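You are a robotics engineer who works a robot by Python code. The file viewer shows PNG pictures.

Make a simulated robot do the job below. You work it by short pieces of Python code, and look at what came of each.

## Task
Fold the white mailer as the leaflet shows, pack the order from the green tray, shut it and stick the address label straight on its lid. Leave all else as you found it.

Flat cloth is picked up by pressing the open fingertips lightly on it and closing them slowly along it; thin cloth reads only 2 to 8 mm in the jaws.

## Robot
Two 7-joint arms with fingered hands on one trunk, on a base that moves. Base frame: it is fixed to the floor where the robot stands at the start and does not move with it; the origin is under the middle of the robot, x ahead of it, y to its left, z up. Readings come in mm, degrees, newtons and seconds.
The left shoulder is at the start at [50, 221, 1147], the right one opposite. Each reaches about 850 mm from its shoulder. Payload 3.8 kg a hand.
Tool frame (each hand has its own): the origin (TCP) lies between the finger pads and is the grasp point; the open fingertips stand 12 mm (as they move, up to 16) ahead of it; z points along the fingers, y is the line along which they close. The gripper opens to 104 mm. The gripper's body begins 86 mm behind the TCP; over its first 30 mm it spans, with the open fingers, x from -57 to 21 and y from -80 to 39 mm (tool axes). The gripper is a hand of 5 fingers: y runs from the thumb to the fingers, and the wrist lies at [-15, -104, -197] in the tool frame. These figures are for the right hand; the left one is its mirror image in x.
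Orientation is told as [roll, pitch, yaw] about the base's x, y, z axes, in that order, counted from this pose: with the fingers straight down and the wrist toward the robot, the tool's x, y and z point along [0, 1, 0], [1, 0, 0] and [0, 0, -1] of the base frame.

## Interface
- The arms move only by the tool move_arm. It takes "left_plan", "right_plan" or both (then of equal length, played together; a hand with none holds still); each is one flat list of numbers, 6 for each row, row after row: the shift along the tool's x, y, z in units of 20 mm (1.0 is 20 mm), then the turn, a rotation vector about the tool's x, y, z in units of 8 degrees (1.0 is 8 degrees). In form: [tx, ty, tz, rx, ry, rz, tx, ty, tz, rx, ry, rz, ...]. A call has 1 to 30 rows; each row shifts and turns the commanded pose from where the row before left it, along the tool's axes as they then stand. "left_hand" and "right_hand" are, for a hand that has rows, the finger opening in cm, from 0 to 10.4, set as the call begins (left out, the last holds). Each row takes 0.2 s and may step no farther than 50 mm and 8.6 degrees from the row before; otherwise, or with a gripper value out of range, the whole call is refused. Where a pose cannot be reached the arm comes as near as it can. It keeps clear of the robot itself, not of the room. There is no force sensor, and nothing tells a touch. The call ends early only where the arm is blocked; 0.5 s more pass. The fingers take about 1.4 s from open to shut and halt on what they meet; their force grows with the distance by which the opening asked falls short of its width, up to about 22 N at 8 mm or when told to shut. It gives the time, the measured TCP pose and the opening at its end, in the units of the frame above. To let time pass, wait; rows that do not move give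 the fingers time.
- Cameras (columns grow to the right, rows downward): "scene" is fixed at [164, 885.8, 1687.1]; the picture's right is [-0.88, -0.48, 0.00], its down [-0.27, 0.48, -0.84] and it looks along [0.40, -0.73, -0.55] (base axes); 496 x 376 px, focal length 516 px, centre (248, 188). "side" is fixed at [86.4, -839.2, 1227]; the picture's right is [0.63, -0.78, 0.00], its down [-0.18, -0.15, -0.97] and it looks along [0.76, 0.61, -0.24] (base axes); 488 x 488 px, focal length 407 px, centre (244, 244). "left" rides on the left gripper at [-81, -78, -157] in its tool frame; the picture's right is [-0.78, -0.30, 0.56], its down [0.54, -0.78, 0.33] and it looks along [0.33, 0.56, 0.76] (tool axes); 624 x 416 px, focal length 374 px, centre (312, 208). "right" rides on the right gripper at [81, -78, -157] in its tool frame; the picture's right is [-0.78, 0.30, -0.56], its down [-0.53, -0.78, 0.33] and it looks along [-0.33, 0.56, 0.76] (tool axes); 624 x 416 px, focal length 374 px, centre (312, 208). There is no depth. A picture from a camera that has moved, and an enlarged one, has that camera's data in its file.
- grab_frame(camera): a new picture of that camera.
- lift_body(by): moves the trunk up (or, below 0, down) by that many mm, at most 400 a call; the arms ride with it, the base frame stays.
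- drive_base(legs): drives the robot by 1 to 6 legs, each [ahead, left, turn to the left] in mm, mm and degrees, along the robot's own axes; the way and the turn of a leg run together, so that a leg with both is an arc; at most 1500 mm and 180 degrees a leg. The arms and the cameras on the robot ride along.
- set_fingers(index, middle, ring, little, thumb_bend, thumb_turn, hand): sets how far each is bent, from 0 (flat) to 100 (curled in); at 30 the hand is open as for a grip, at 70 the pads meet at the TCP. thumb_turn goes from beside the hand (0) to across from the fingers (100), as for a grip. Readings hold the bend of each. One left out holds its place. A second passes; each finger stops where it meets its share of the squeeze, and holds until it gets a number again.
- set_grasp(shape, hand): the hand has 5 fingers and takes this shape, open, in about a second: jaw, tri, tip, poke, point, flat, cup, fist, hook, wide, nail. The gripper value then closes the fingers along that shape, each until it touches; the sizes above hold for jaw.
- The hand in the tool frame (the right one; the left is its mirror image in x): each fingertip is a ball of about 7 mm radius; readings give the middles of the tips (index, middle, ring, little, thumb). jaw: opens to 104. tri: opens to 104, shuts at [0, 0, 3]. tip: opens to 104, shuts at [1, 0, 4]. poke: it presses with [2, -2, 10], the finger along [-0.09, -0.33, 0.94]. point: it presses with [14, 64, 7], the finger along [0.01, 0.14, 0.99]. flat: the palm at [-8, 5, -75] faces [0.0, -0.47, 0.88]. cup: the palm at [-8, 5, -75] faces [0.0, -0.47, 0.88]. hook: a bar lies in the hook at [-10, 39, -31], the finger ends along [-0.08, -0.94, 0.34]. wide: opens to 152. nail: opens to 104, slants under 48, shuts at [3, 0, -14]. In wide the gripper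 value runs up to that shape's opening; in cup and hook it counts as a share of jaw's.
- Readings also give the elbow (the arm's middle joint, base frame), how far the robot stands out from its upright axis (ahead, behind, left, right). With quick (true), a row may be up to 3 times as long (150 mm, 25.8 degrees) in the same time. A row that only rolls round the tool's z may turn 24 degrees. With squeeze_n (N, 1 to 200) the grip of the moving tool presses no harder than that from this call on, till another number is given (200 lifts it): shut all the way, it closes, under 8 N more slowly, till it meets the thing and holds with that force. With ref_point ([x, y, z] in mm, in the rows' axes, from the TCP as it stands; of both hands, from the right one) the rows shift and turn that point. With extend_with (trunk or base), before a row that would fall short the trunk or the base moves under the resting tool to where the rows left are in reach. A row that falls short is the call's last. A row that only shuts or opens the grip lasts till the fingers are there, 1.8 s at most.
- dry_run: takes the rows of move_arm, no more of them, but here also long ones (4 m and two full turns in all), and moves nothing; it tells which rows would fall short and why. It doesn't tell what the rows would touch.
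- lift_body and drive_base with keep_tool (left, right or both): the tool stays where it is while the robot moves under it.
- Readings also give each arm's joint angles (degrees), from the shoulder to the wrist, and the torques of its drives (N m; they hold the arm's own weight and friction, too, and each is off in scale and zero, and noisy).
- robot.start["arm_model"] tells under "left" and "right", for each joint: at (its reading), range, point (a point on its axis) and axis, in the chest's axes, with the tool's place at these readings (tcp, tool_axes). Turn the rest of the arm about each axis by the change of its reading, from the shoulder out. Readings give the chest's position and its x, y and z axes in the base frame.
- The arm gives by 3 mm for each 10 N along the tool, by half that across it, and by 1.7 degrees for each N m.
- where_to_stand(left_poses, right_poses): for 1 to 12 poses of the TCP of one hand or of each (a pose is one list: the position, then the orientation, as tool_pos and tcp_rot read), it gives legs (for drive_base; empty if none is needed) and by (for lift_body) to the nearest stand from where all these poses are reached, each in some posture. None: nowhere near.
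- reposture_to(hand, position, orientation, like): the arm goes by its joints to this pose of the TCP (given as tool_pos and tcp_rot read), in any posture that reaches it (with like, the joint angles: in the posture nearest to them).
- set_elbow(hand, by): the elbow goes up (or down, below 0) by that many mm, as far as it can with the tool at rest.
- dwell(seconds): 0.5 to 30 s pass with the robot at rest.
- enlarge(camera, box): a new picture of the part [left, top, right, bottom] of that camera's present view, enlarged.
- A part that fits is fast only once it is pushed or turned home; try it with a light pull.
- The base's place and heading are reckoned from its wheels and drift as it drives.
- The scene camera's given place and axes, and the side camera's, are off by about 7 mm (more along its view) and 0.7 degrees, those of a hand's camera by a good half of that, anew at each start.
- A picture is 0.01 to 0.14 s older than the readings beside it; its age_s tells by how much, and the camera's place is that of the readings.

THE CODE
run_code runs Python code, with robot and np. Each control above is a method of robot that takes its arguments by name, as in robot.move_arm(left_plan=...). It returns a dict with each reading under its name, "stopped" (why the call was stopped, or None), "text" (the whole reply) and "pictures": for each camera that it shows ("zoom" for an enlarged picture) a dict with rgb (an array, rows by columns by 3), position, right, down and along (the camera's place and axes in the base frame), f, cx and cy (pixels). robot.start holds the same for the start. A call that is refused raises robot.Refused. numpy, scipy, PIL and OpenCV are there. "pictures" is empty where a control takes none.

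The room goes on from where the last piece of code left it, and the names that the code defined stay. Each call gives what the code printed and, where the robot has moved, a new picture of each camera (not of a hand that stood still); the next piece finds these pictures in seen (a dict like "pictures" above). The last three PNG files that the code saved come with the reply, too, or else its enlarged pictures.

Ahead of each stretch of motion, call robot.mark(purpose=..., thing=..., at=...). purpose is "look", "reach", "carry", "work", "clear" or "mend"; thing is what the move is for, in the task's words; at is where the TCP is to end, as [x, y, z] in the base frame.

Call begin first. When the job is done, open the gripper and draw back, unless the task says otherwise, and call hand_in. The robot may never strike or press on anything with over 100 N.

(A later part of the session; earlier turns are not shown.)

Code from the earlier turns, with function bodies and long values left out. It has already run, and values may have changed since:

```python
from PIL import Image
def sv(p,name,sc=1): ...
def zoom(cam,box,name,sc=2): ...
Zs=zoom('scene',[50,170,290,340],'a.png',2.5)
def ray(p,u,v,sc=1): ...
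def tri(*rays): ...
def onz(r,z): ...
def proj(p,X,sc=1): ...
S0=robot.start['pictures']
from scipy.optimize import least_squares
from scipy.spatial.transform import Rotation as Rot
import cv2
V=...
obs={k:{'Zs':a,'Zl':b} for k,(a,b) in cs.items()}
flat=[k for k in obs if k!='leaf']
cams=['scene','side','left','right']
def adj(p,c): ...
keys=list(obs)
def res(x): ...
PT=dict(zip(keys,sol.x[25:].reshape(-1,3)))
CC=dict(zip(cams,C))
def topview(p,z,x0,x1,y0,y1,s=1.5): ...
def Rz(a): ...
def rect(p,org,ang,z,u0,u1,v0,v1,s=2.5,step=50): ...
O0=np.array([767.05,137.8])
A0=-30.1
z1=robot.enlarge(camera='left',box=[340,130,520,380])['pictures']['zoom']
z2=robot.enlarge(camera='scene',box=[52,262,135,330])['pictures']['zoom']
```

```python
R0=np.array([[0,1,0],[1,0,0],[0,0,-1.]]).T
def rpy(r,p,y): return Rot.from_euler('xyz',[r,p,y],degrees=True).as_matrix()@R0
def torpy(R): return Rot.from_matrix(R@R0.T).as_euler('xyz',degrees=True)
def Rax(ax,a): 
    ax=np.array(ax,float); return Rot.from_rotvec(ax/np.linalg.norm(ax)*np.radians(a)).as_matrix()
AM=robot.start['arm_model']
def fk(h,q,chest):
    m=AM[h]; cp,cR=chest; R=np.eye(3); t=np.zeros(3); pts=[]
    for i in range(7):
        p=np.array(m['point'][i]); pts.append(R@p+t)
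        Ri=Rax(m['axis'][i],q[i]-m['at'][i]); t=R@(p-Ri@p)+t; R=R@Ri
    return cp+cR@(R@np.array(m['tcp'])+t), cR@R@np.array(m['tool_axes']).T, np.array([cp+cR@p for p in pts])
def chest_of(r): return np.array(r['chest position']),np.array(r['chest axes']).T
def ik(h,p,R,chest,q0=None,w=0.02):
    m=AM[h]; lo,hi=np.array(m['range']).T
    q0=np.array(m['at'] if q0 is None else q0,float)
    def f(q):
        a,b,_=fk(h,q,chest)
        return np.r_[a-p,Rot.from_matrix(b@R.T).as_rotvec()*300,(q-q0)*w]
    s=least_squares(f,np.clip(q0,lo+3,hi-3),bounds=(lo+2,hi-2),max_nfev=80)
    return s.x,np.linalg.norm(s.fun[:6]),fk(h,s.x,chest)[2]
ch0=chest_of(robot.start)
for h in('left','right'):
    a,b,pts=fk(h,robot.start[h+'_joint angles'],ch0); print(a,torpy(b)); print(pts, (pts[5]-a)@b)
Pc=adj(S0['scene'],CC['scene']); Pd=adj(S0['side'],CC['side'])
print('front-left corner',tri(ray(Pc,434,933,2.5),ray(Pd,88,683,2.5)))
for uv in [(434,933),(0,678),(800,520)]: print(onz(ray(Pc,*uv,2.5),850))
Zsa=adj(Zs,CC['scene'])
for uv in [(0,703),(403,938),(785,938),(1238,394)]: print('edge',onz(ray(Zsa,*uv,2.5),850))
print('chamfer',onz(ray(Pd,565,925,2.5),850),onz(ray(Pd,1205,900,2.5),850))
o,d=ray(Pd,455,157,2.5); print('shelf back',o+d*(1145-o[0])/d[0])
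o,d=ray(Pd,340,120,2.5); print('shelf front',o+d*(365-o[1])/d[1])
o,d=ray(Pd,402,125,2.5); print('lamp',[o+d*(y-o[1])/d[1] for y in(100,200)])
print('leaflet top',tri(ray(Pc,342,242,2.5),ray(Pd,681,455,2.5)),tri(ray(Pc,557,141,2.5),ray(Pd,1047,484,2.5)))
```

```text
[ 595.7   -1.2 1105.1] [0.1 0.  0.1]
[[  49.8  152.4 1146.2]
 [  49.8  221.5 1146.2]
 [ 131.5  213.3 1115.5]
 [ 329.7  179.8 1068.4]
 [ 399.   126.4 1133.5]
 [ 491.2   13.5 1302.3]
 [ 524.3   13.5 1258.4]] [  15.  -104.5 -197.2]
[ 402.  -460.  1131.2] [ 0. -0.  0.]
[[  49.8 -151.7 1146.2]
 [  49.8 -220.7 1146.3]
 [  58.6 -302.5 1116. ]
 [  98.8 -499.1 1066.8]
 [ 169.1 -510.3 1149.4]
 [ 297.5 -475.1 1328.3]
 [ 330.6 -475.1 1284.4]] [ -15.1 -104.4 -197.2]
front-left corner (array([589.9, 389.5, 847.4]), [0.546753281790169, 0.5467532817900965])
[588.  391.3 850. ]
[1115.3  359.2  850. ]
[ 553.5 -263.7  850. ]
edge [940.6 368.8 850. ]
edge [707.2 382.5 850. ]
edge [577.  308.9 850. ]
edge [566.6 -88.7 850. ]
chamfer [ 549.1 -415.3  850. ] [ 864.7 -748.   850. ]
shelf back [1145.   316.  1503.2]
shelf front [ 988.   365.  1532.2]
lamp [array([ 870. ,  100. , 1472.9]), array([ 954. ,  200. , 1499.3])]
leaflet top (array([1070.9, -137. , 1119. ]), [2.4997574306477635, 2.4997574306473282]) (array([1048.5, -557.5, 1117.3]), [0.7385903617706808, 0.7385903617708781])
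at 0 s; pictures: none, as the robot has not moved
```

```python
class Fr:
    def __init__(s,x,y,ang,z=853.0): s.o=np.array([x,y,z],float); s.ang=ang; s.R=Rz(ang)
    def p(s,u,v=None,w=None):
        a=np.array([u,v,w],float) if v is not None else np.asarray(u,float)
        return s.o+a@s.R.T
    def inv(s,P): return (np.asarray(P,float)-s.o)@s.R
M0=Fr(767.05,137.8,-30.1); M1=Fr(675,299,-3)
fT=np.array([0,.883,.47]); nT=np.array([0,-.47,.883]); FT=np.array([np.cross(fT,nT),fT,nT]).T
def handR(yaw,down,roll=0):
    # flat finger heading yaw, pitched down, palm down; roll about finger
    f=np.array([np.cos(np.radians(down)),0,-np.sin(np.radians(down))]); n=np.array([-np.sin(np.radians(down)),0,-np.cos(np.radians(down))])
    n=Rax(f,roll)@n
    return Rz(yaw)@np.array([np.cross(f,n),f,n]).T@FT.T
def chest_at(x,y,hd,dz=0): return Rz(hd)@(ch0[0]-np.array([-0.7,-2.1,0]))+np.array([x,y,dz]),Rz(hd)@ch0[1]
tipL=np.array([-20,105,-22.])
def pose_tip(P,R,tip): return P-R@tip,R
KL={'back0':pose_tip(M1.p(125,100,-14),handR(-93,8),tipL),'back0y':pose_tip(M1.p(125,100,-14),handR(-80,8),tipL),'back1':pose_tip(M1.p(57,100,50),handR(-93,40),tipL),
 'front0':pose_tip(M1.p(-130,60,-14),handR(-50,15),tipL),'front1':pose_tip(M1.p(-55,60,52),handR(-50,35),tipL),
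 'ear':pose_tip(M1.p(90,165,40),handR(-60,60),tipL),'side0':pose_tip(M1.p(0,180,-14),handR(-80,10),tipL),'pinch':(M1.p(0,110,25),rpy(0,0,-93))}
KR={'s':(M0.p(0,0,10),rpy(0,0,60)),'e':(M1.p(0,0,10),rpy(0,0,87)),'lean':(M1.p(0,0,10),Rz(-3)@Rax([0,1,0],-30)@rpy(0,0,90))}
for b in [(170,260,-3,0),(190,290,-8,0),(170,300,-15,0),(190,290,-8,-80)]:
    print(b); ch=chest_at(*b)
    for h,K in(('left',KL),('right',KR)):
        for k,(p,R) in K.items():
            q,e,pts=ik(h,p,R,ch,[30,40,0,70,0,-40,0]); print('  ',h,k,round(e,1),q.round(0),'elb',pts[3].round(0),'wr',pts[5].round(0))
r=robot.where_to_stand(left_poses=[list(p)+list(torpy(R)) for p,R in KL.values()],right_poses=[list(p)+list(torpy(R)) for p,R in KR.values()]); print(r['text'])
```

```text
(170, 260, -3, 0)
   left back0 44.2 [  74.   20.  -30.   11.   91.  -89. -111.] elb [ 501.  553. 1053.] wr [803. 634. 950.]
   left back0y 2.5 [  71.   17.   12.   11.   53.  -88. -106.] elb [ 496.  561. 1045.] wr [792. 650. 933.]
   left back1 0.0 [  61.   22.  -12.   65.   52. -112.  -78.] elb [ 472.  570. 1003.] wr [ 781.  562. 1118.]
   left front0 0.0 [-35.  33.  17. 138.  67. -55. -41.] elb [ 99. 655. 951.] wr [419. 575. 962.]
   left front1 0.0 [ 13.  50.  -2. 133.  65. -89.  -8.] elb [290. 701. 961.] wr [ 530.  527. 1104.]
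   left ear 0.0 [  64.   32.  -26.   73.   48. -113.  -43.] elb [ 464.  612. 1024.] wr [ 761.  550. 1153.]
   left side0 0.0 [  31.   29.   12.   67.   77. -101.  -89.] elb [366. 622. 926.] wr [675. 734. 941.]
   left pinch 0.0 [  42.   25.  -13.   92.   69. -105.  -61.] elb [411. 588. 939.] wr [ 701.  512. 1075.]
   right s 0.0 [ 50.  10. -17.  76.  47. -88. -43.] elb [422. -15. 952.] wr [ 728.   40. 1060.]
   right e 0.0 [ 48.  -1. -30.  82.  51. -93. -48.] elb [416.  46. 939.] wr [ 685.  194. 1060.]
   right lean 0.0 [ 42.  16. -45. 106.  39. -70. -45.] elb [381. -29. 918.] wr [ 584.  199. 1041.]
(190, 290, -8, 0)
   left back0 11.1 [  71.   22.  -15.   11.   79.  -92. -111.] elb [ 539.  570. 1047.] wr [841. 644. 937.]
   left back0y 0.0 [ 46.  18.  13.  51.  63. -94. -90.] elb [475. 574. 947.] wr [795. 651. 932.]
   left back1 0.0 [  52.   29.  -11.   80.   60. -112.  -68.] elb [487. 614. 980.] wr [ 781.  562. 1118.]
   left front0 12.2 [-48.  39.  19. 142.  65. -41. -37.] elb [ 130.  716. 1000.] wr [427. 582. 953.]
   left front1 0.0 [  2.  49.   6. 141.  62. -90.  -3.] elb [312. 723. 955.] wr [ 530.  527. 1104.]
   left ear 0.0 [  57.   42.  -26.   87.   57. -113.  -32.] elb [ 483.  662. 1018.] wr [ 761.  550. 1153.]
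   left side0 0.0 [  18.   28.   21.   82.   79. -100.  -83.] elb [362. 641. 902.] wr [675. 734. 941.]
   left pinch 0.0 [  35.   31.  -12.  102.   73. -100.  -54.] elb [429. 630. 933.] wr [ 701.  512. 1075.]
   right s 0.0 [ 51.   9. -18.  76.  48. -89. -45.] elb [419.   2. 951.] wr [ 728.   40. 1060.]
   right e 0.0 [ 47.  -1. -32.  85.  52. -95. -49.] elb [413.  57. 934.] wr [ 685.  194. 1060.]
   right lean 0.0 [ 41.  16. -47. 109.  42. -70. -48.] elb [371. -19. 917.] wr [ 584.  199. 1041.]
(170, 300, -15, 0)
   left back0 7.3 [  69.   29.  -18.   11.   85.  -92. -111.] elb [ 544.  570. 1046.] wr [845. 645. 935.]
   left back0y 0.0 [ 42.  23.  17.  54.  66. -94. -88.] elb [474. 578. 942.] wr [795. 651. 932.]
   left back1 0.0 [  47.   36.   -6.   82.   63. -111.  -67.] elb [488. 621. 980.] wr [ 781.  562. 1118.]
   left front0 14.6 [-52.  31.  24. 142.  67. -42. -39.] elb [ 129.  711. 1001.] wr [428. 583. 951.]
   left front1 1.7 [ -5.  43.  17. 142.  60. -94.  -5.] elb [311. 705. 937.] wr [ 532.  528. 1104.]
   left ear 0.0 [  51.   48.  -18.   88.   58. -113.  -31.] elb [ 484.  666. 1017.] wr [ 761.  550. 1153.]
   left side0 0.0 [  13.   29.   30.   83.   79. -101.  -83.] elb [362. 639. 901.] wr [675. 734. 941.]
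   left pinch 0.0 [ 29.  36.  -5. 104.  75. -99. -53.] elb [431. 639. 937.] wr [ 701.  512. 1075.]
   right s 0.0 [ 60.  -4. -16.  57.  41. -87. -55.] elb [407.  39. 988.] wr [ 728.   40. 1060.]
   right e 0.0 [ 52. -12. -30.  70.  48. -95. -58.] elb [388.  92. 959.] wr [ 685.  194. 1060.]
   right lean 0.0 [ 44.   7. -48.  98.  44. -70. -56.] elb [340.  13. 921.] wr [ 584.  199. 1041.]
(190, 290, -8, -80)
   left back0 0.0 [  68.   18.   16.   30.   51. -106.  -99.] elb [535. 564. 953.] wr [853. 647. 932.]
   left back0y 0.0 [ 47.  21.  10.  63.  68. -99. -78.] elb [477. 586. 874.] wr [795. 651. 932.]
   left back1 0.0 [  64.   37.  -22.   79.   74. -113.  -60.] elb [506. 641. 955.] wr [ 781.  562. 1118.]
   left front0 55.0 [-34.  34.  29. 142.  78. -63. -37.] elb [157. 695. 875.] wr [469. 609. 934.]
   left front1 0.0 [  19.   53.    6.  141.   75. -100.    6.] elb [366. 727. 900.] wr [ 530.  527. 1104.]
   left ear 0.0 [  76.   50.  -43.   84.   74. -113.  -27.] elb [ 496.  684. 1010.] wr [ 761.  550. 1153.]
   left side0 0.0 [  21.   31.   22.   90.   83. -105.  -72.] elb [374. 653. 835.] wr [675. 734. 941.]
   left pinch 0.0 [  44.   31.  -11.  104.   77. -109.  -46.] elb [462. 623. 878.] wr [ 701.  512. 1075.]
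   right s 0.0 [ 58.   8. -17.  78.  50. -97. -40.] elb [443.   0. 900.] wr [ 728.   40. 1060.]
   right e 0.0 [  55.   -2.  -30.   87.   56. -102.  -43.] elb [440.  62. 884.] wr [ 685.  194. 1060.]
   right lean 0.0 [ 49.  14. -43. 112.  46. -81. -43.] elb [405. -10. 861.] wr [ 584.  199. 1041.]
legs: [[225.0, 525.0, 0.0], [0.0, 0.0, -15.0]]
by: 0.0
at 0 s; pictures: scene, side
```

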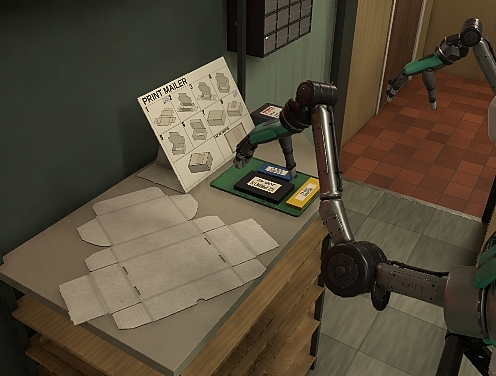

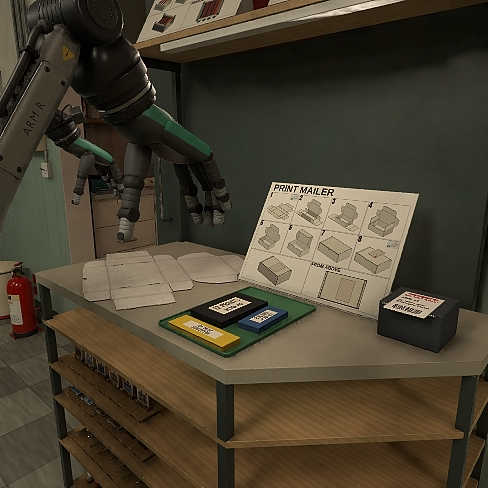

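```python
HIST=[]
CMD={}
def upd(r,reset=()):
    global last
    last=r
    for h in reset: CMD[h]=(np.array(r[h+'_tool_pos'],float),rpy(*r[h+'_tcp_rot']))
def meas(h,r=None):
    r=r or last; return np.array(r[h+'_tool_pos'],float),rpy(*r[h+'_tcp_rot'])
def tips(h,r=None):
    r=r or last; p,R=meas(h,r); return p+np.array(r[h+'_fingertips'])@R.T
robot.mark(purpose='reach',thing='white mailer',at=[767,138,863])
r=robot.drive_base(legs=[[170,333,-8]]); print(r['text']); upd(r,('left','right'))
```

```text
t: 2.8
left_tool_pos: [783.6, 230.4, 1105.7]
left_tcp_rot: [0.0, -0.1, -8.2]
left_finger_gap: 103.7
left_shape: jaw
left_bend: [30.0, 30.0, 30.0, 30.0, 30.0, 97.0]
left_fingertips: [[-6.0, 57.9, 3.5], [11.0, 58.8, 3.9], [28.0, 59.9, -0.4], [43.4, 57.8, -19.3], [0.5, -58.9, 1.8]]
left_joint angles: [77.6, -5.3, -30.0, 80.3, 12.3, -110.9, 32.8]
left_joint torques: [18.03, -4.63, 2.71, 4.03, -0.49, 0.27, -0.14]
left_elbow: [548.1, 445.1, 1068.6]
right_tool_pos: [527.5, -195.4, 1131.1]
right_tcp_rot: [-0.1, 0.0, -8.2]
right_finger_gap: 103.4
right_shape: jaw
right_bend: [30.0, 30.0, 30.0, 30.0, 30.0, 97.0]
right_fingertips: [[5.8, 57.9, 3.0], [-11.1, 58.7, 3.6], [-27.7, 58.0, 0.6], [-43.0, 56.5, -18.8], [-0.2, -59.5, 2.3]]
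right_joint angles: [24.5, 68.9, 33.2, 111.4, 75.1, -107.1, 9.5]
right_joint torques: [5.64, 10.02, 9.85, 1.24, 0.06, 0.87, -0.04]
right_elbow: [218.3, -191.3, 1067.4]
trunk travel left (down, up): [-225.0, 231.0]
robot x, y, heading: [193.3, 315.1, -8.0]
stands out: [673.0, 384.0, 347.0, 564.0]
chest position: [204.2, 315.4, 1152.4]
chest axes: [[0.9798, -0.1416, -0.1413], [0.1429, 0.9897, -0.0007], [0.14, -0.0195, 0.99]]
at 3 s; pictures: scene, right, left, side
```

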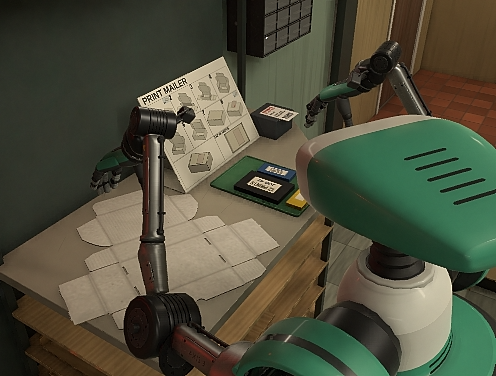

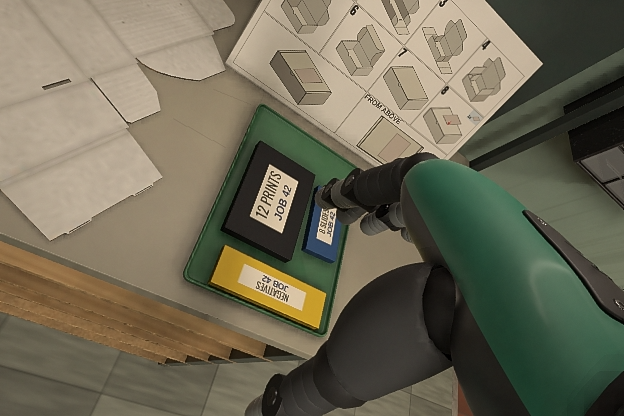

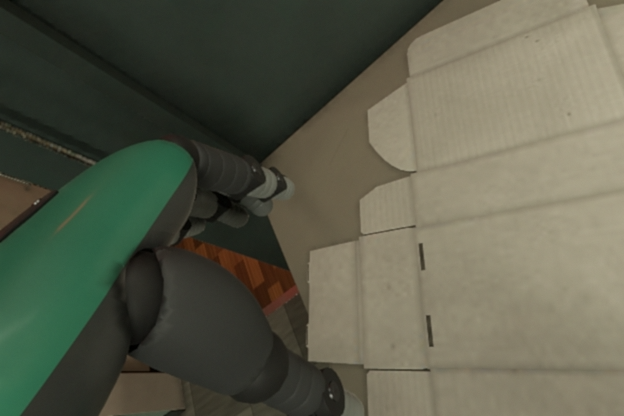

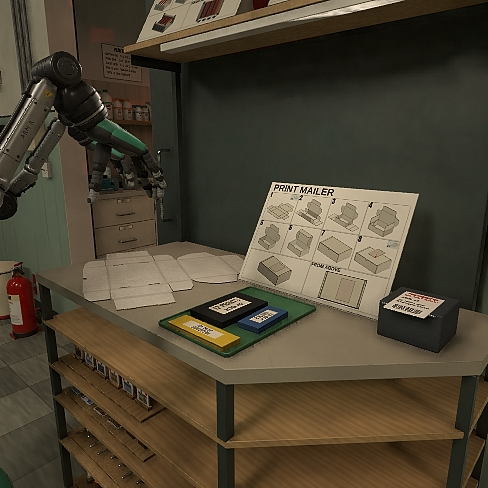

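```python
S1=dict(seen); r1=last
Zl1=zoom('left',[300,20,624,400],'a.png',2.5)
Zr1=zoom('right',[0,0,345,340],'b.png',2.5)
Zleaf=zoom('right',[340,100,440,180],'c.png',2)
print({k:v for k,v in seen['scene'].items() if k!='rgb'})
```

```text
{'position': array([ 164. ,  885.8, 1687.1]), 'right': array([-0.9, -0.5,  0. ]), 'down': array([-0.3,  0.5, -0.8]), 'along': array([ 0.4, -0.7, -0.5]), 'f': 516.5, 'cx': 248.0, 'cy': 188.0, 'age_s': 0.089}
at 3 s; pictures: a.png, b.png, c.png
```

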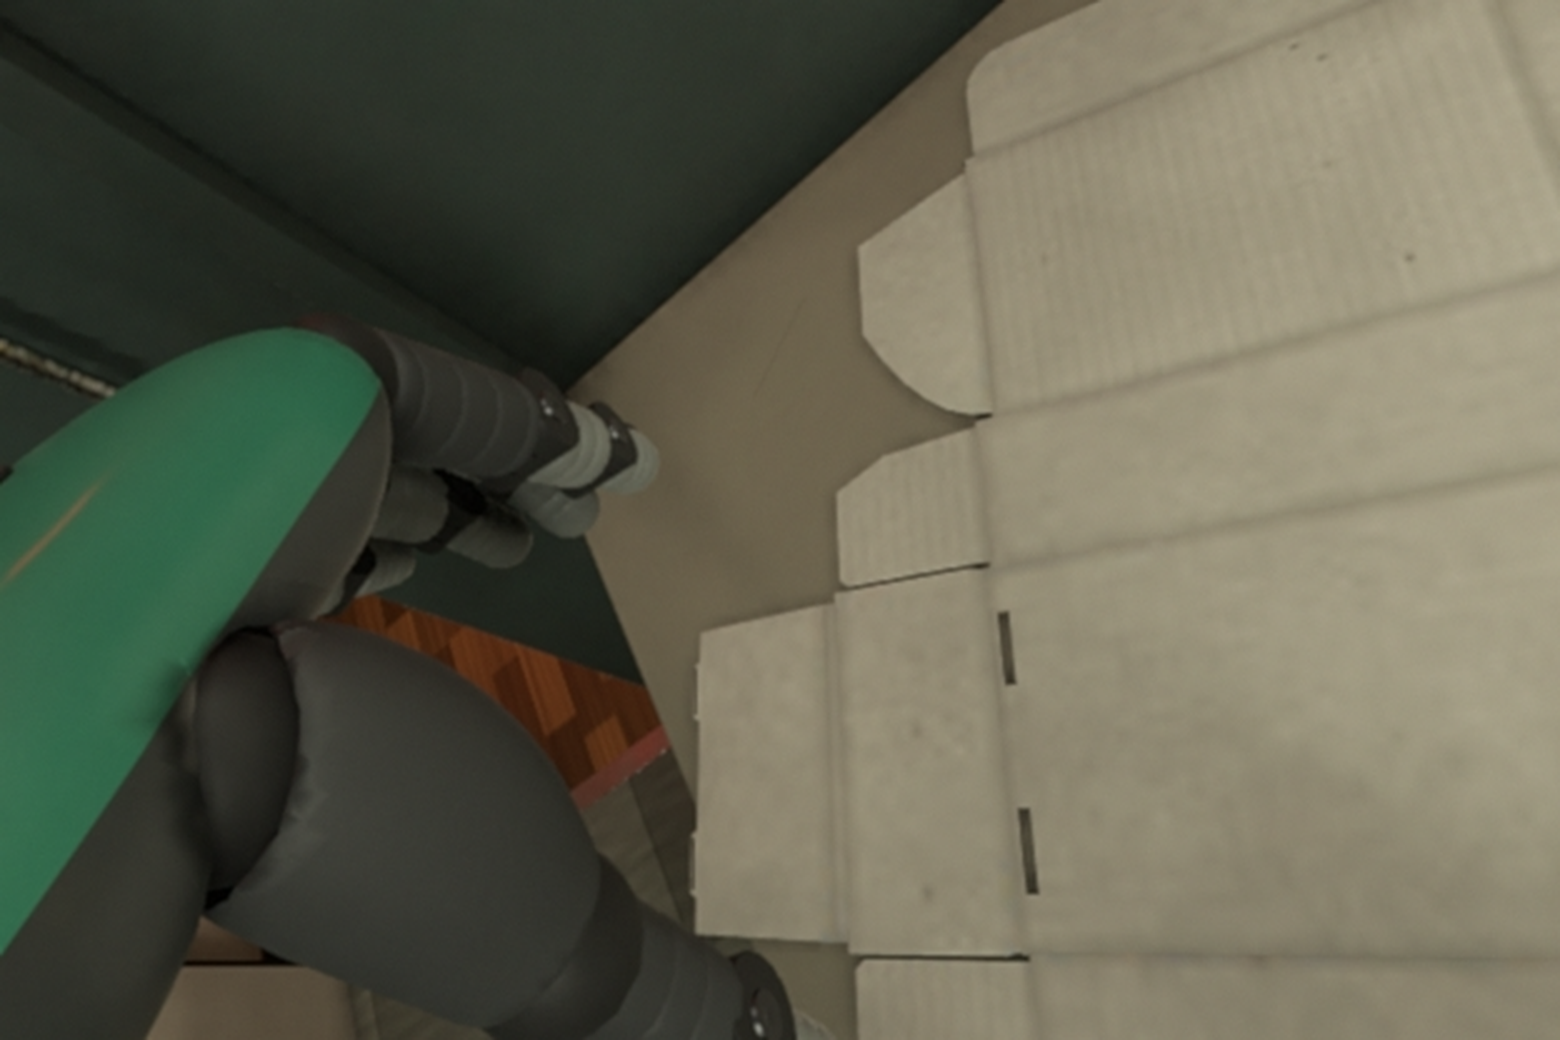

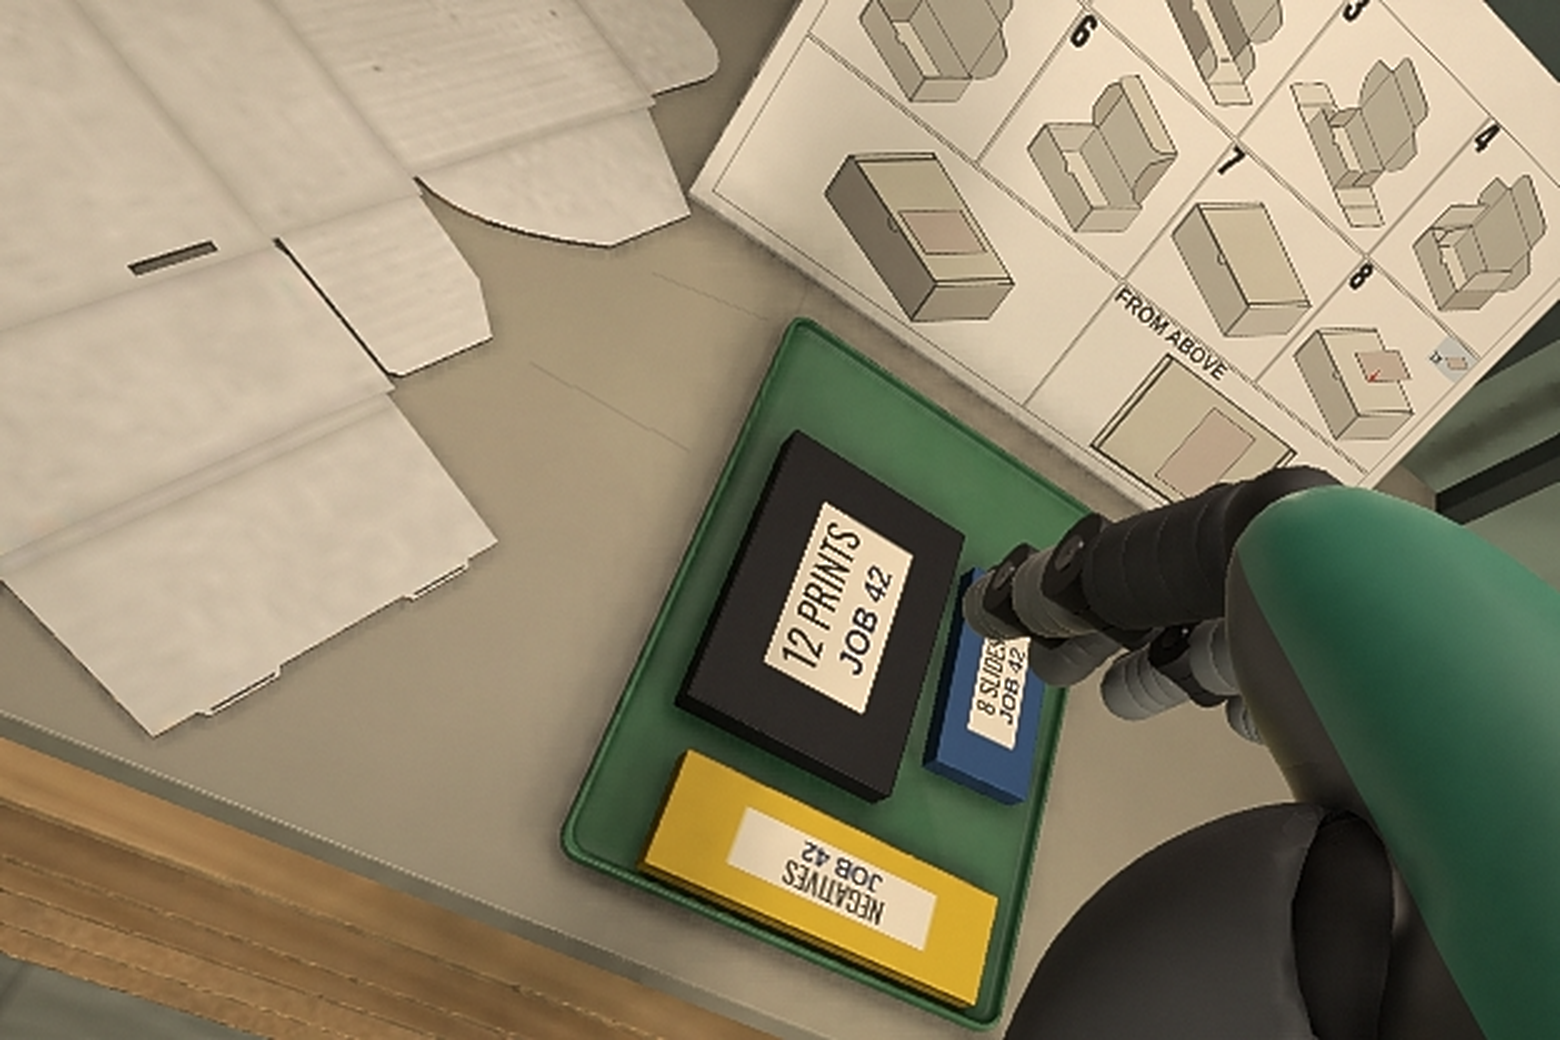

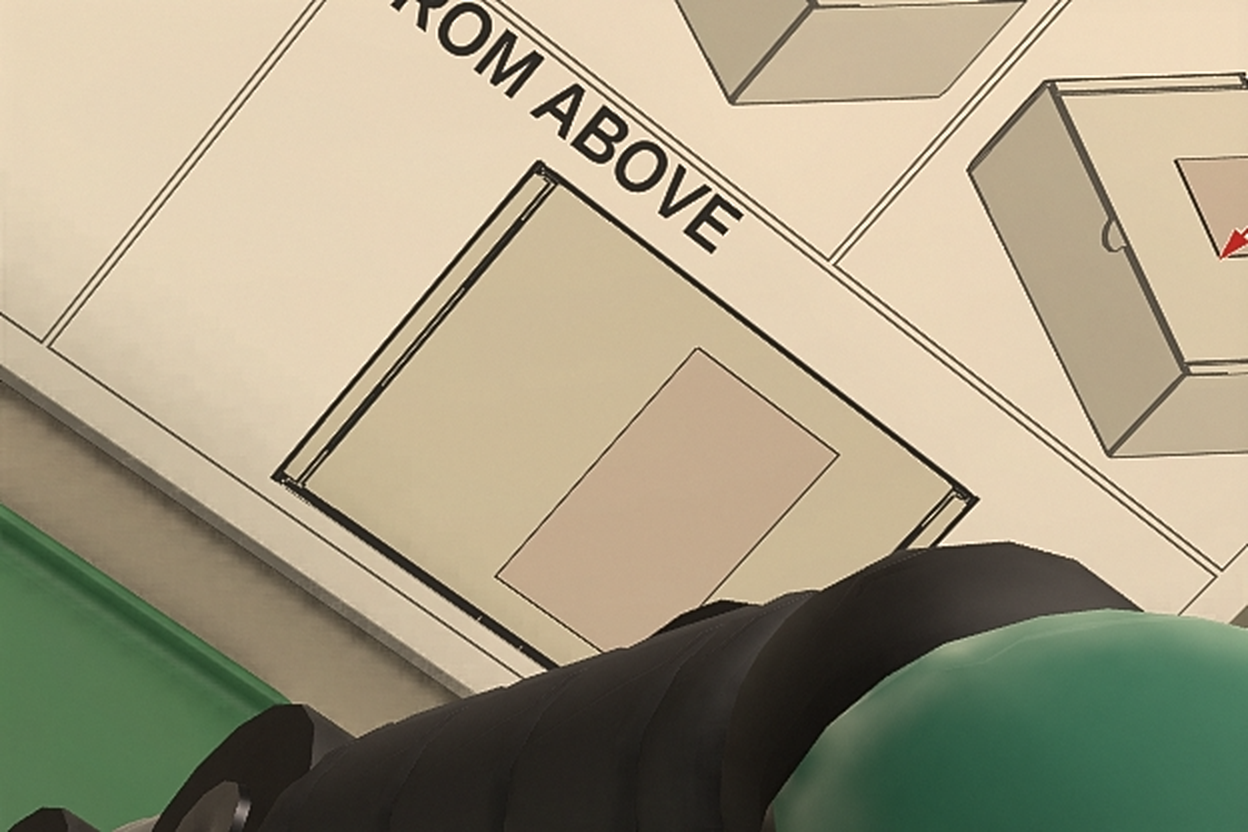

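```python
def draw_tips(z,h,sc,r=None,rad=7.0):
    im=np.array(Image.fromarray(z['rgb']).resize((int(z['rgb'].shape[1]*sc),int(z['rgb'].shape[0]*sc)),Image.LANCZOS))
    for T in tips(h,r):
        uv=proj(z,T,sc); d=(T-z['position'])@z['along']
        cv2.circle(im,tuple(int(a) for a in uv),int(rad*z['f']*sc/d),(255,0,0),1); cv2.circle(im,tuple(int(a) for a in uv),2,(255,0,0),-1); print(uv)
    return im
Ztl=robot.enlarge(camera='left',box=[180,140,310,240])['pictures']['zoom']
Ztr=robot.enlarge(camera='right',box=[300,150,430,250])['pictures']['zoom']
Image.fromarray(draw_tips(Ztl,'left',2)).save('a.png');Image.fromarray(draw_tips(Ztr,'right',2)).save('b.png')
Zts=robot.enlarge(camera='scene',box=[70,140,153,203])['pictures']['zoom']
Image.fromarray(draw_tips(adj(Zts,CC['scene']),'left',2)).save('c.png')
```

```text
[1044.   377.8]
[868.  498.5]
[658.7 590.3]
[327.5 641.6]
[1547.4 2140.1]
[322.8 280. ]
[496.3 402.8]
[685.5 516.9]
[1022.4  559.3]
[-205.9 2050.2]
[557.  533.7]
[478.2 575.2]
[393.3 594.3]
[313.4 543.9]
[997.9 777. ]
at 3 s; pictures: a.png, b.png, c.png
```

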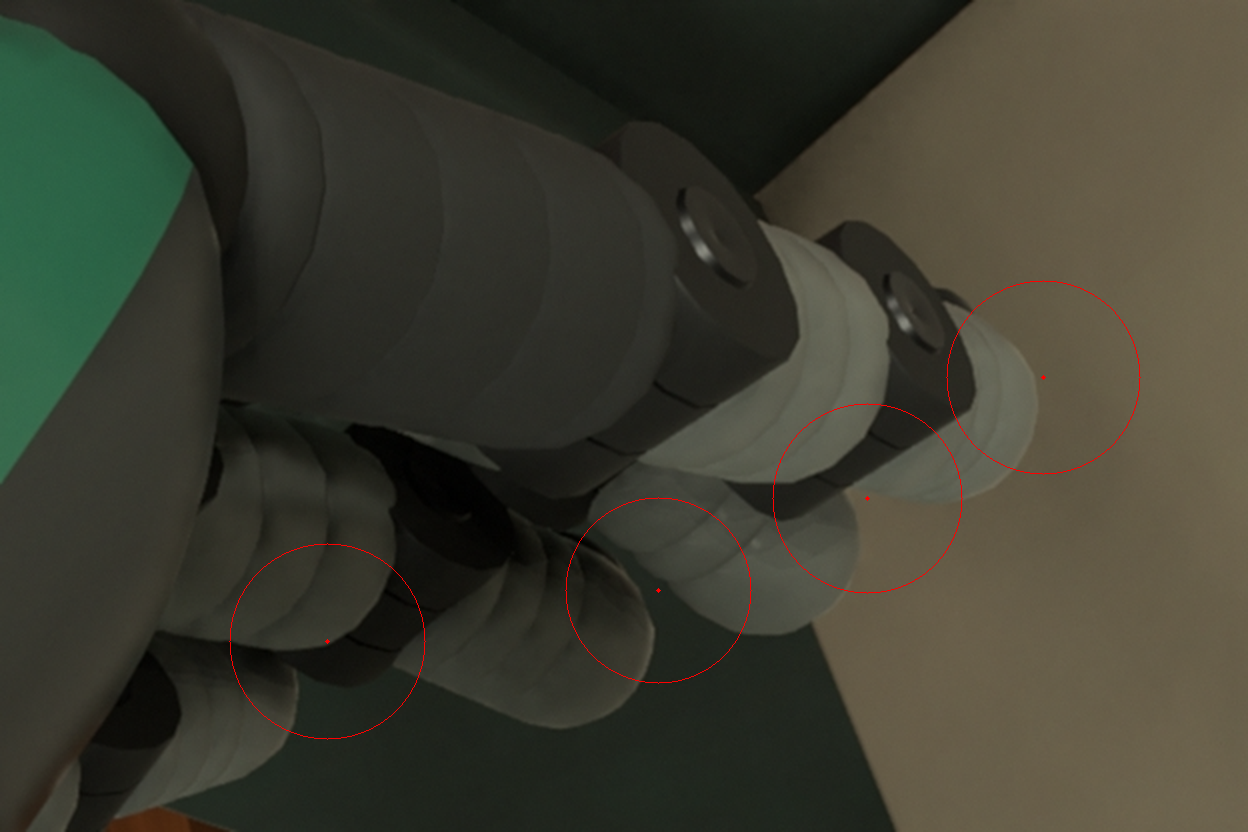

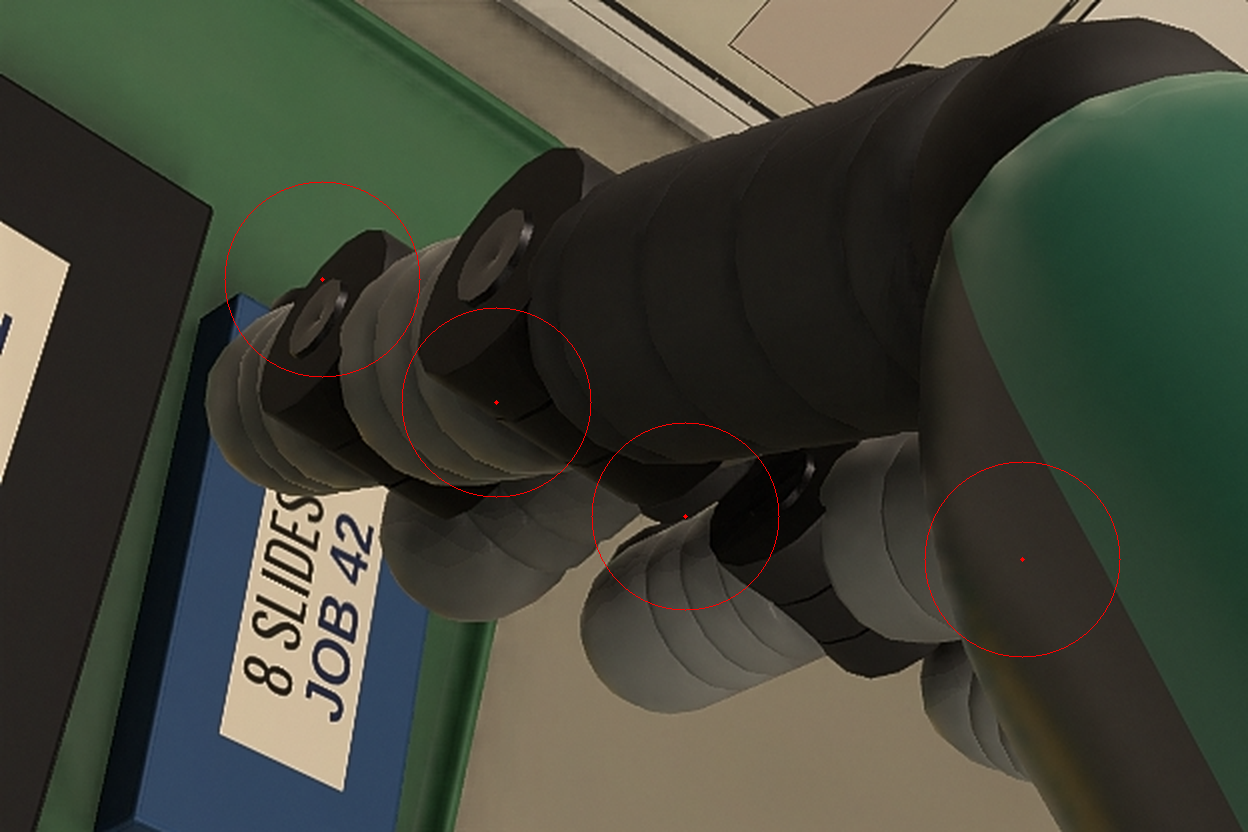

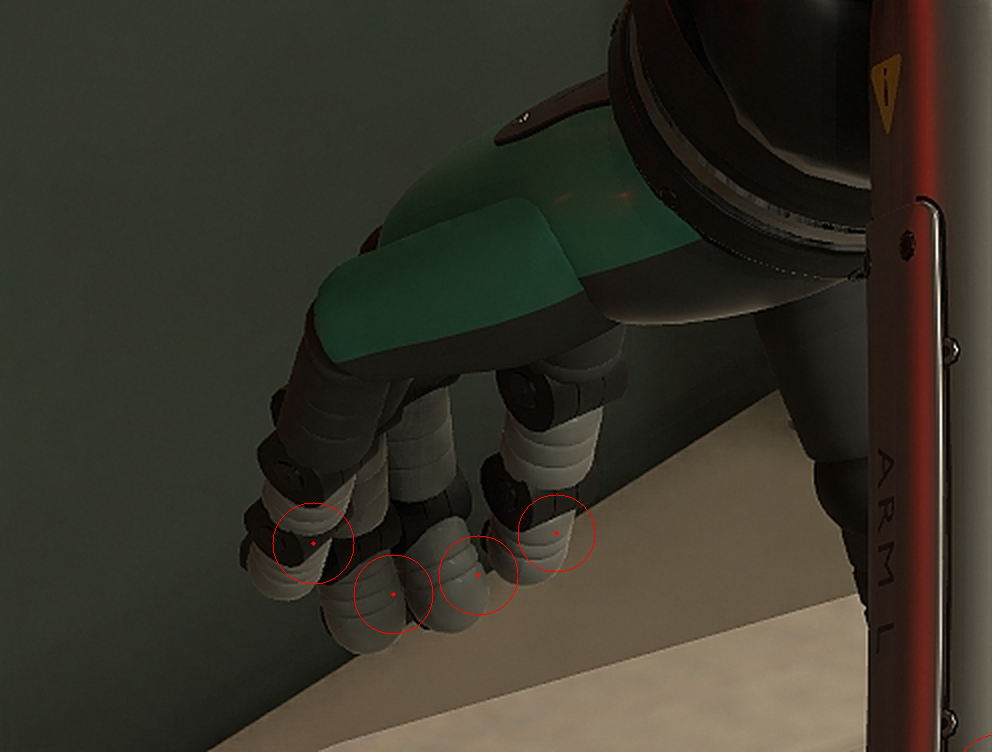

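```python
def adjc(p,c):
    B=np.array([p['right'],p['down'],p['along']]).T
    B2=B@Rot.from_rotvec(np.radians(c[3:])).as_matrix()
    q=dict(p); q['position']=np.array(p['position'])+B@c[:3]; q['right'],q['down'],q['along']=B2.T
    return q
def drift(p,d):
    R=Rz(d[2]); c=np.array([700,100,0.]); q=dict(p)
    q['position']=R@(np.array(p['position'])-c)+c+np.array([d[0],d[1],0])
    for a in('right','down','along'): q[a]=R@np.array(p[a])
    return q
E=lambda c,b: robot.enlarge(camera=c,box=b)['pictures']['zoom']
V.update({'Zl1':(Zl1,2.5,'left'),'Zr1':(Zr1,2.5,'right'),'Ztl':(Ztl,2,'left'),'Ztr':(Ztr,2,'right'),'Zts':(Zts,2,'scene'),
 'Fa':(E('side',[180,160,262,242]),2,'side'),'Fb':(E('side',[90,170,172,252]),2,'side'),'Fc':(E('scene',[225,110,308,180]),2.4,'scene')})
new={'Zl1':{'Lb_b':(988,565),'Lb_f':(1027,958),'Lin_b':(700,632),'Lin_f':(695,934),'l1':(1003,612),'l2':(1011,684),'l3':(1024,809),'l4':(1033,893),'Llid':(965,159),'Lear':(858,247)},
'Zr1':{'Rin_b':(497,541),'Rin_f':(152,735),'Rb_b':(276,240),'s1':(213,245),'s2':(131,270),'Rear':(690,215),'Rlid':(654,103),'kl1':(764,661),'kl2':(864,714),'kl3':(913,555),'kl4':(826,502),'k4':(797,431),'k3':(965,537),'k2':(889,794),'k1':(686,697),'y4':(688,750),'y3':(997,899),'y2':(977,1003),'y1':(644,859),'b1':(937,757),'b2':(1028,790)}}
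for v,d in new.items():
    for k,uv in d.items(): obs[k][v]=uv
T0l,T0r,T1l,T1r=tips('left',robot.start),tips('right',robot.start),tips('left',r1),tips('right',r1)
known=[('Ztl',T1l[:4],[(940,403),(768,543),(562,636),(205,690)],1,8),('Ztr',T1r[:4],[(303,398),(477,528),(672,622),(1012,688)],1,8),
('Zts',T1l[:4],[(528,548),(451,596),(360,615),(285,567)],1,8),('Fa',T0r[:4],[(222,712),(345,738),(460,718),(552,558)],0,12),('Fb',T0r[4:],[(432,770)],0,12),
('Fc',T0l,[(350,658),(293,703),(238,722),(208,668),(930,838)],0,8)]
def cam_of(v,C,d):
    q=adjc(V[v][0],C[cams.index(V[v][2])])
    return q if v in('Zl1','Zr1','Ztl','Ztr') else drift(q,d)
def res(x):
    C=x[:24].reshape(4,6); zf=x[24]; d=x[25:28]; X=x[28:].reshape(-1,3); r=[]
    for i,c in enumerate(cams):
        s=1 if i<2 else 0.6
        r+=list(C[i,:3]/(np.array([5,5,9])*s))+list(C[i,3:]/(0.55*s))
    r+=list(d/np.array([5,5,0.5]))
    P={v:cam_of(v,C,d) for v in V}
    for j,k in enumerate(keys):
        for v,uv in obs[k].items(): r+=list((proj(P[v],X[j],V[v][1])-uv)/2.0)
        if k in flat: r.append((X[j,2]-zf)/0.7)
    for grp in (['kl1','kl2','kl3','kl4','k1','k2','k3','k4'],['y1','y2','y3','y4'],['b1','b2'],['lab1','lab2','lab3','lab4']):
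        zz=np.array([X[keys.index(k),2] for k in grp]); r+=list((zz-zz.mean())/0.5)
    for v,T,uv,st,sg in known:
        p=P[v] if st==1 else adjc(V[v][0],C[cams.index(V[v][2])])
        r+=list(((proj(p,T,V[v][1])-np.array(uv))/sg).ravel())
    return np.array(r)
sol=least_squares(res,np.r_[np.zeros(24),853,0,0,0,np.array([PT[k] for k in keys]).ravel()],loss='soft_l1')
C=sol.x[:24].reshape(4,6); DR=sol.x[25:28].copy(); print(np.round(C,2).tolist(),sol.x[24],DR.tolist(),np.sqrt(np.mean(sol.fun**2)),sol.fun[-44:])
cov=np.linalg.inv(sol.jac.T@sol.jac); print('sd z',np.sqrt(cov[24,24]))
PT=dict(zip(keys,sol.x[28:].reshape(-1,3))); CC=dict(zip(cams,C))
for k in keys: print(k,PT[k],end='; ')
def cal(p,cam):
    q=adjc(p,CC[cam]); return drift(q,DR) if cam in('scene','side') else q
c4=np.array([PT[k] for k in('Rb_b','Rb_f','Lb_b','Lb_f')]); dv=PT['Lin_b']+PT['Lin_f']-PT['Rin_b']-PT['Rin_f']
print('\n',c4.mean(0),np.degrees(np.arctan2(dv[1],dv[0]))-90,np.linalg.norm(dv)/2)
Image.fromarray(topview(cal(S0['scene'],'scene'),850,500,1200,-200,500,1.6)).save('a.png')
```

```text
[[-0.29, -2.87, 3.7, 0.28, 0.28, -0.5], [-2.89, 0.07, 8.87, -0.13, -0.25, -0.13], [4.27, -2.77, 8.31, 0.04, 0.5, 0.1], [0.59, -7.71, 0.85, 0.24, 0.19, -0.01]] 852.8688182919088 [-2.8045533407977072, -5.880622118971812, -0.10993283424189526] 0.5619579296103041 [ 1.2  1.3  0.1 -0.6 -1.2 -0.4 -0.3 -0.1  0.3  0.3  0.3 -0.9 -0.3  1.5 -0.7 -0.8  0.6  0.6  0.3 -0.1  0.9  0.   0.1 -0.3  0.8 -0.1  0.2 -0.4 -0.3
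  0.6  0.1  0.  -0.4  0.  -0.9 -0.1 -0.2 -0.3 -0.1 -0.2 -0.7 -0.1  0.4  0.1]
sd z 0.9397861215693366
Rin_b [ 696.9 -126.4  852.9]; Rin_f [579.9 -58.  852.7]; Rb_b [777.2  -6.3 852.2]; Rb_f [646.5  70.3 852.5]; s1 [760.3   9.2 853. ]; s2 [734.5  24.4 853. ]; s3 [692.6  48.9 853. ]; s4 [666.8  64.2 853.1]; Rear [ 909.8 -141.9  852.9]; Rlid [ 962.3 -103.9  852.9]; Llid [1071.2   75.9  852.5]; Lear [1076.2  142.7  852.8]; leaf [ 921.8 -136.7  854.5]; Rfe [569.3  36.4 852.8]; Lb_b [891.1 191.4 853.2]; Lb_f [760.6 267.7 852.9]; Lin_b [958.  320.6 852.8]; Lin_f [839.8 389.5 852.9]; l1 [870.6 198.1 852.9]; l2 [844.6 213.7 853.1]; l3 [803.2 237.7 852.9]; l4 [777.2 253.  852.8]; kl1 [ 690.2 -241.6  870.1]; kl2 [ 687.5 -292.8  869.9]; kl3 [ 776.7 -297.6  870.2]; kl4 [ 779.9 -247.   870.1]; k1 [ 661.1 -215.8  869.7]; k2 [ 657.1 -314.7  869.3]; k3 [ 804.1 -323.4  870. ]; k4 [ 808.5 -223.3  869.8]; y1 [ 594.1 -221.3  865.5]; y2 [ 584.9 -380.4  865.4]; y3 [ 633.3 -382.4  865.5]; y4 [ 642.1 -224.5  865.4]; b1 [ 683.7 -335.2  867.1]; b2 [ 684.9 -388.5  866.8]; lab1 [ 923.7 -593.7  925. ]; lab2 [ 921.8 -669.1  924.7]; lab3 [ 804.8 -662.6  925. ]; lab4 [ 809.1 -586.9  924.9]; 
 [768.8 130.8 852.7] -30.220872523492865 517.5558894595746
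at 3 s; pictures: a.png
```

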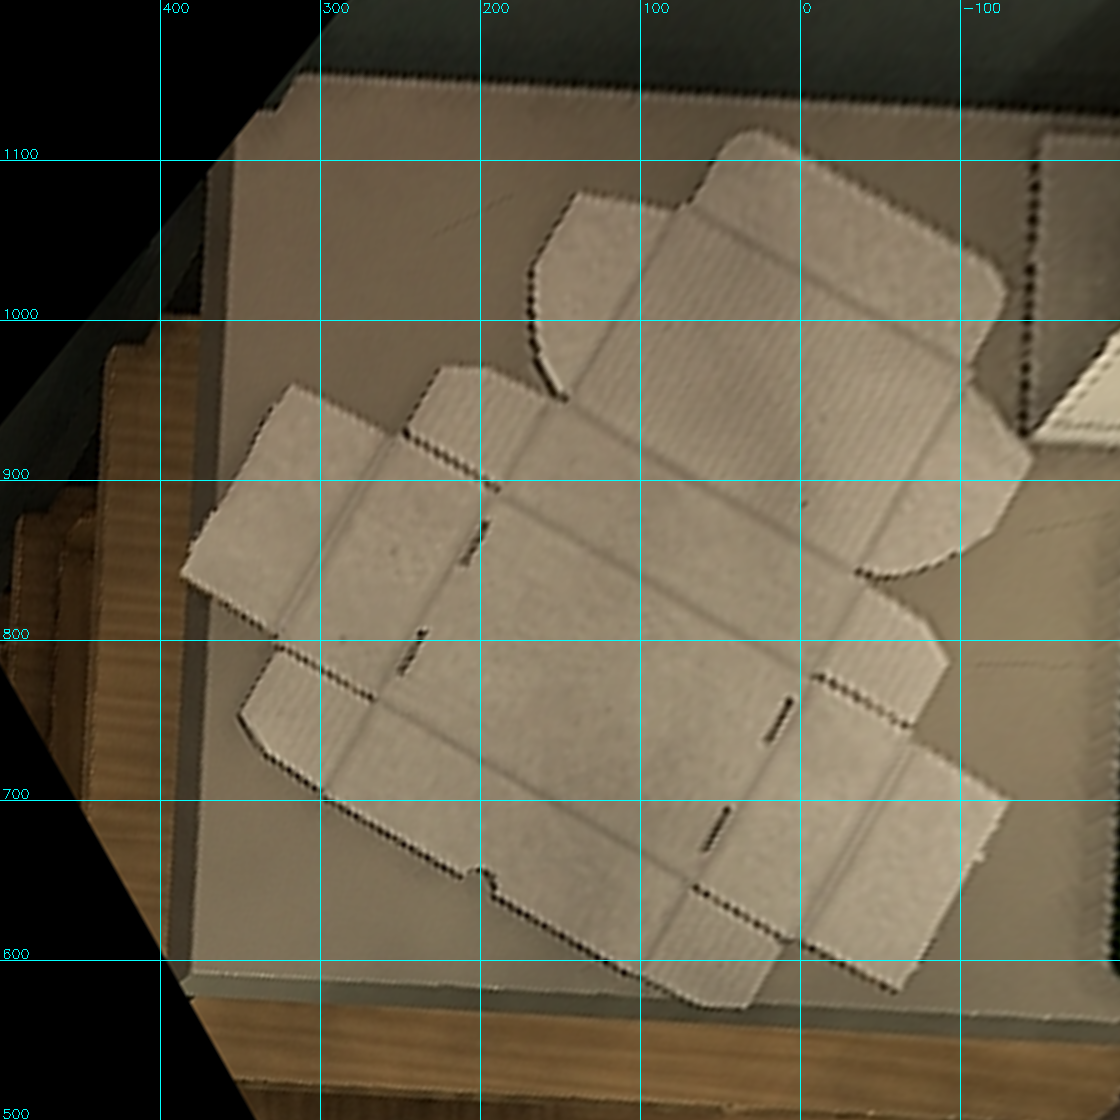

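```python
from scipy.interpolate import PchipInterpolator
from scipy.spatial.transform import Slerp
M0=Fr(768.8,130.8,-30.2); M1=Fr(683,278,3)
def traj(h,wps,n=None,step=35,rstep=7,tip=None,ease=True,start=None):
    tip=np.zeros(3) if tip is None else np.asarray(tip,float)
    W=[start or CMD[h]]+list(wps)
    P=np.array([p+R@tip for p,R in W]); Rs=Rot.from_matrix(np.array([R for p,R in W]))
    d=[max(np.linalg.norm(P[i+1]-P[i])/step,np.linalg.norm(W[i+1][0]-W[i][0])/max(step,35),np.degrees((Rs[i].inv()*Rs[i+1]).magnitude())/rstep,1e-3) for i in range(len(W)-1)]
    s=np.r_[0,np.cumsum(d)]
    if n is None: n=max(1,int(np.ceil(s[-1]))+(1 if ease and s[-1]>2 else 0))
    w=np.ones(n)
    if ease and n>2: w[0]=w[-1]=0.5
    t=np.clip(np.cumsum(w)/w.sum()*s[-1],0,s[-1])
    Pi=PchipInterpolator(s,P)(t); Ri=Slerp(s,Rs)(t).as_matrix()
    return [(p-R@tip,R) for p,R in zip(Pi,Ri)]
def rows(h,poses):
    p,R=CMD[h]; out=[]
    for q,S in poses:
        t=R.T@(q-p); w=np.degrees(Rot.from_matrix(R.T@S).as_rotvec())
        assert np.linalg.norm(t)<=50 and np.linalg.norm(w)<=8.6,(h,np.linalg.norm(t),np.linalg.norm(w))
        out+=list(t/20)+list(w/8); p,R=q,S
    return [float(a) for a in out]
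def pad(L,R):
    if L and R:
        n=max(len(L),len(R)); L=L+[L[-1]]*(n-len(L)); R=R+[R[-1]]*(n-len(R))
    return L,R
def dry(L=None,R=None):
    L,R=pad(L,R); a={}
    if L: a['left_plan']=rows('left',L)
    if R: a['right_plan']=rows('right',R)
    r=robot.dry_run(**a); print(len(L or R),'rows:',r['text']); return r
def rep(hs=('left','right')):
    for h in hs:
        p,R=meas(h); e=Rot.from_matrix(R@CMD[h][1].T).as_rotvec()
        print(h,'pos',p,'rpy',np.array(last[h+'_tcp_rot']),'err',p-CMD[h][0],np.degrees(e),'gap',last[h+'_finger_gap'],'\n   q',last[h+'_joint angles'],'tq',last[h+'_joint torques'],'elb',last[h+'_elbow'],'\n   tips',last[h+'_fingertips'])
def run(L=None,R=None,lh=None,rh=None,quiet=False,**kw):
    L,R=pad(L,R); n=len(L or R)
    for i in range(0,n,30):
        a=dict(kw)
        if L: a['left_plan']=rows('left',L[i:i+30])
        if R: a['right_plan']=rows('right',R[i:i+30])
        if lh is not None and i==0: a['left_hand']=lh
        if rh is not None and i==0: a['right_hand']=rh
        r=robot.move_arm(**a); upd(r)
        if L: CMD['left']=L[i:i+30][-1]
        if R: CMD['right']=R[i:i+30][-1]
        if r['stopped']:
            print('STOPPED',r['text']); rep(); raise RuntimeError('stopped')
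    if not quiet:
        print('t',r['t'],'chest',r['chest position']); rep([h for h,x in(('left',L),('right',R)) if x])
    return r
robot.mark(purpose='reach',thing='white mailer',at=list(M0.p(10,0,11)))
r=robot.set_fingers(hand='left',index=0,middle=100,ring=100,little=100,thumb_bend=50); upd(r); print(r['text'])
tipL=np.array(r['left_fingertips'][0])
Rh0=rpy(0,0,M0.ang+87)
Rp=traj('right',[(M0.p(-10,-30,110),Rh0),(M0.p(5,0,26),Rh0)],step=40)
Lp=traj('left',[pose_tip(M1.p(125,215,95),handR(-78,25),tipL)],n=len(Rp))
dry(Lp,Rp)
```

```text
t: 4.0
left_tool_pos: [783.0, 228.9, 1106.1]
left_tcp_rot: [0.0, -0.1, -8.2]
left_finger_gap: 87.2
left_shape: fingers
left_bend: [23.0, 63.0, 62.0, 60.0, 48.0, 97.0]
left_fingertips: [[-8.7, 67.4, -1.9], [11.1, 19.0, 0.5], [28.5, 18.3, -0.2], [45.7, 20.3, -10.6], [-5.3, -34.9, 2.4]]
left_joint angles: [77.6, -5.4, -30.0, 80.3, 12.3, -110.9, 32.8]
left_joint torques: [17.57, -4.03, 2.66, 4.32, -0.5, 0.26, -0.14]
left_elbow: [548.1, 445.1, 1068.6]
right_tool_pos: [526.7, -195.3, 1131.9]
right_tcp_rot: [-0.1, 0.0, -8.2]
right_finger_gap: 103.4
right_shape: jaw
right_bend: [30.0, 30.0, 30.0, 30.0, 30.0, 97.0]
right_fingertips: [[5.8, 57.9, 3.0], [-11.1, 58.7, 3.6], [-27.7, 58.0, 0.6], [-43.0, 56.5, -18.8], [-0.2, -59.5, 2.3]]
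right_joint angles: [24.5, 68.9, 33.2, 111.4, 75.1, -107.1, 9.5]
right_joint torques: [5.31, 10.33, 9.87, 1.2, 0.08, 0.8, -0.04]
right_elbow: [218.3, -191.3, 1067.4]
trunk travel left (down, up): [-225.0, 231.0]
robot x, y, heading: [193.1, 314.8, -8.0]
stands out: [674.0, 384.0, 347.0, 565.0]
chest position: [203.1, 314.4, 1153.2]
chest axes: [[0.9798, -0.1416, -0.1411], [0.1431, 0.9897, 0.0001], [0.1396, -0.0203, 0.99]]
Traceback (most recent call last):
  File "code15", line 59, in <module>
    dry(Lp,Rp)
    ~~~^^^^^^^
  File "code15", line 31, in dry
    if R: a['right_plan']=rows('right',R)
                          ~~~~^^^^^^^^^^^
  File "code15", line 21, in rows
    assert np.linalg.norm(t)<=50 and np.linalg.norm(w)<=8.6,(h,np.linalg.norm(t),np.linalg.norm(w))
           ^^^^^^^^^^^^^^^^^^^^^^^^^^^^^^^^^^^^^^^^^^^^^^^^
AssertionError: ('right', np.float64(50.053479589417144), np.float64(6.10074509625142))
at 4 s; pictures: scene, left, side
```

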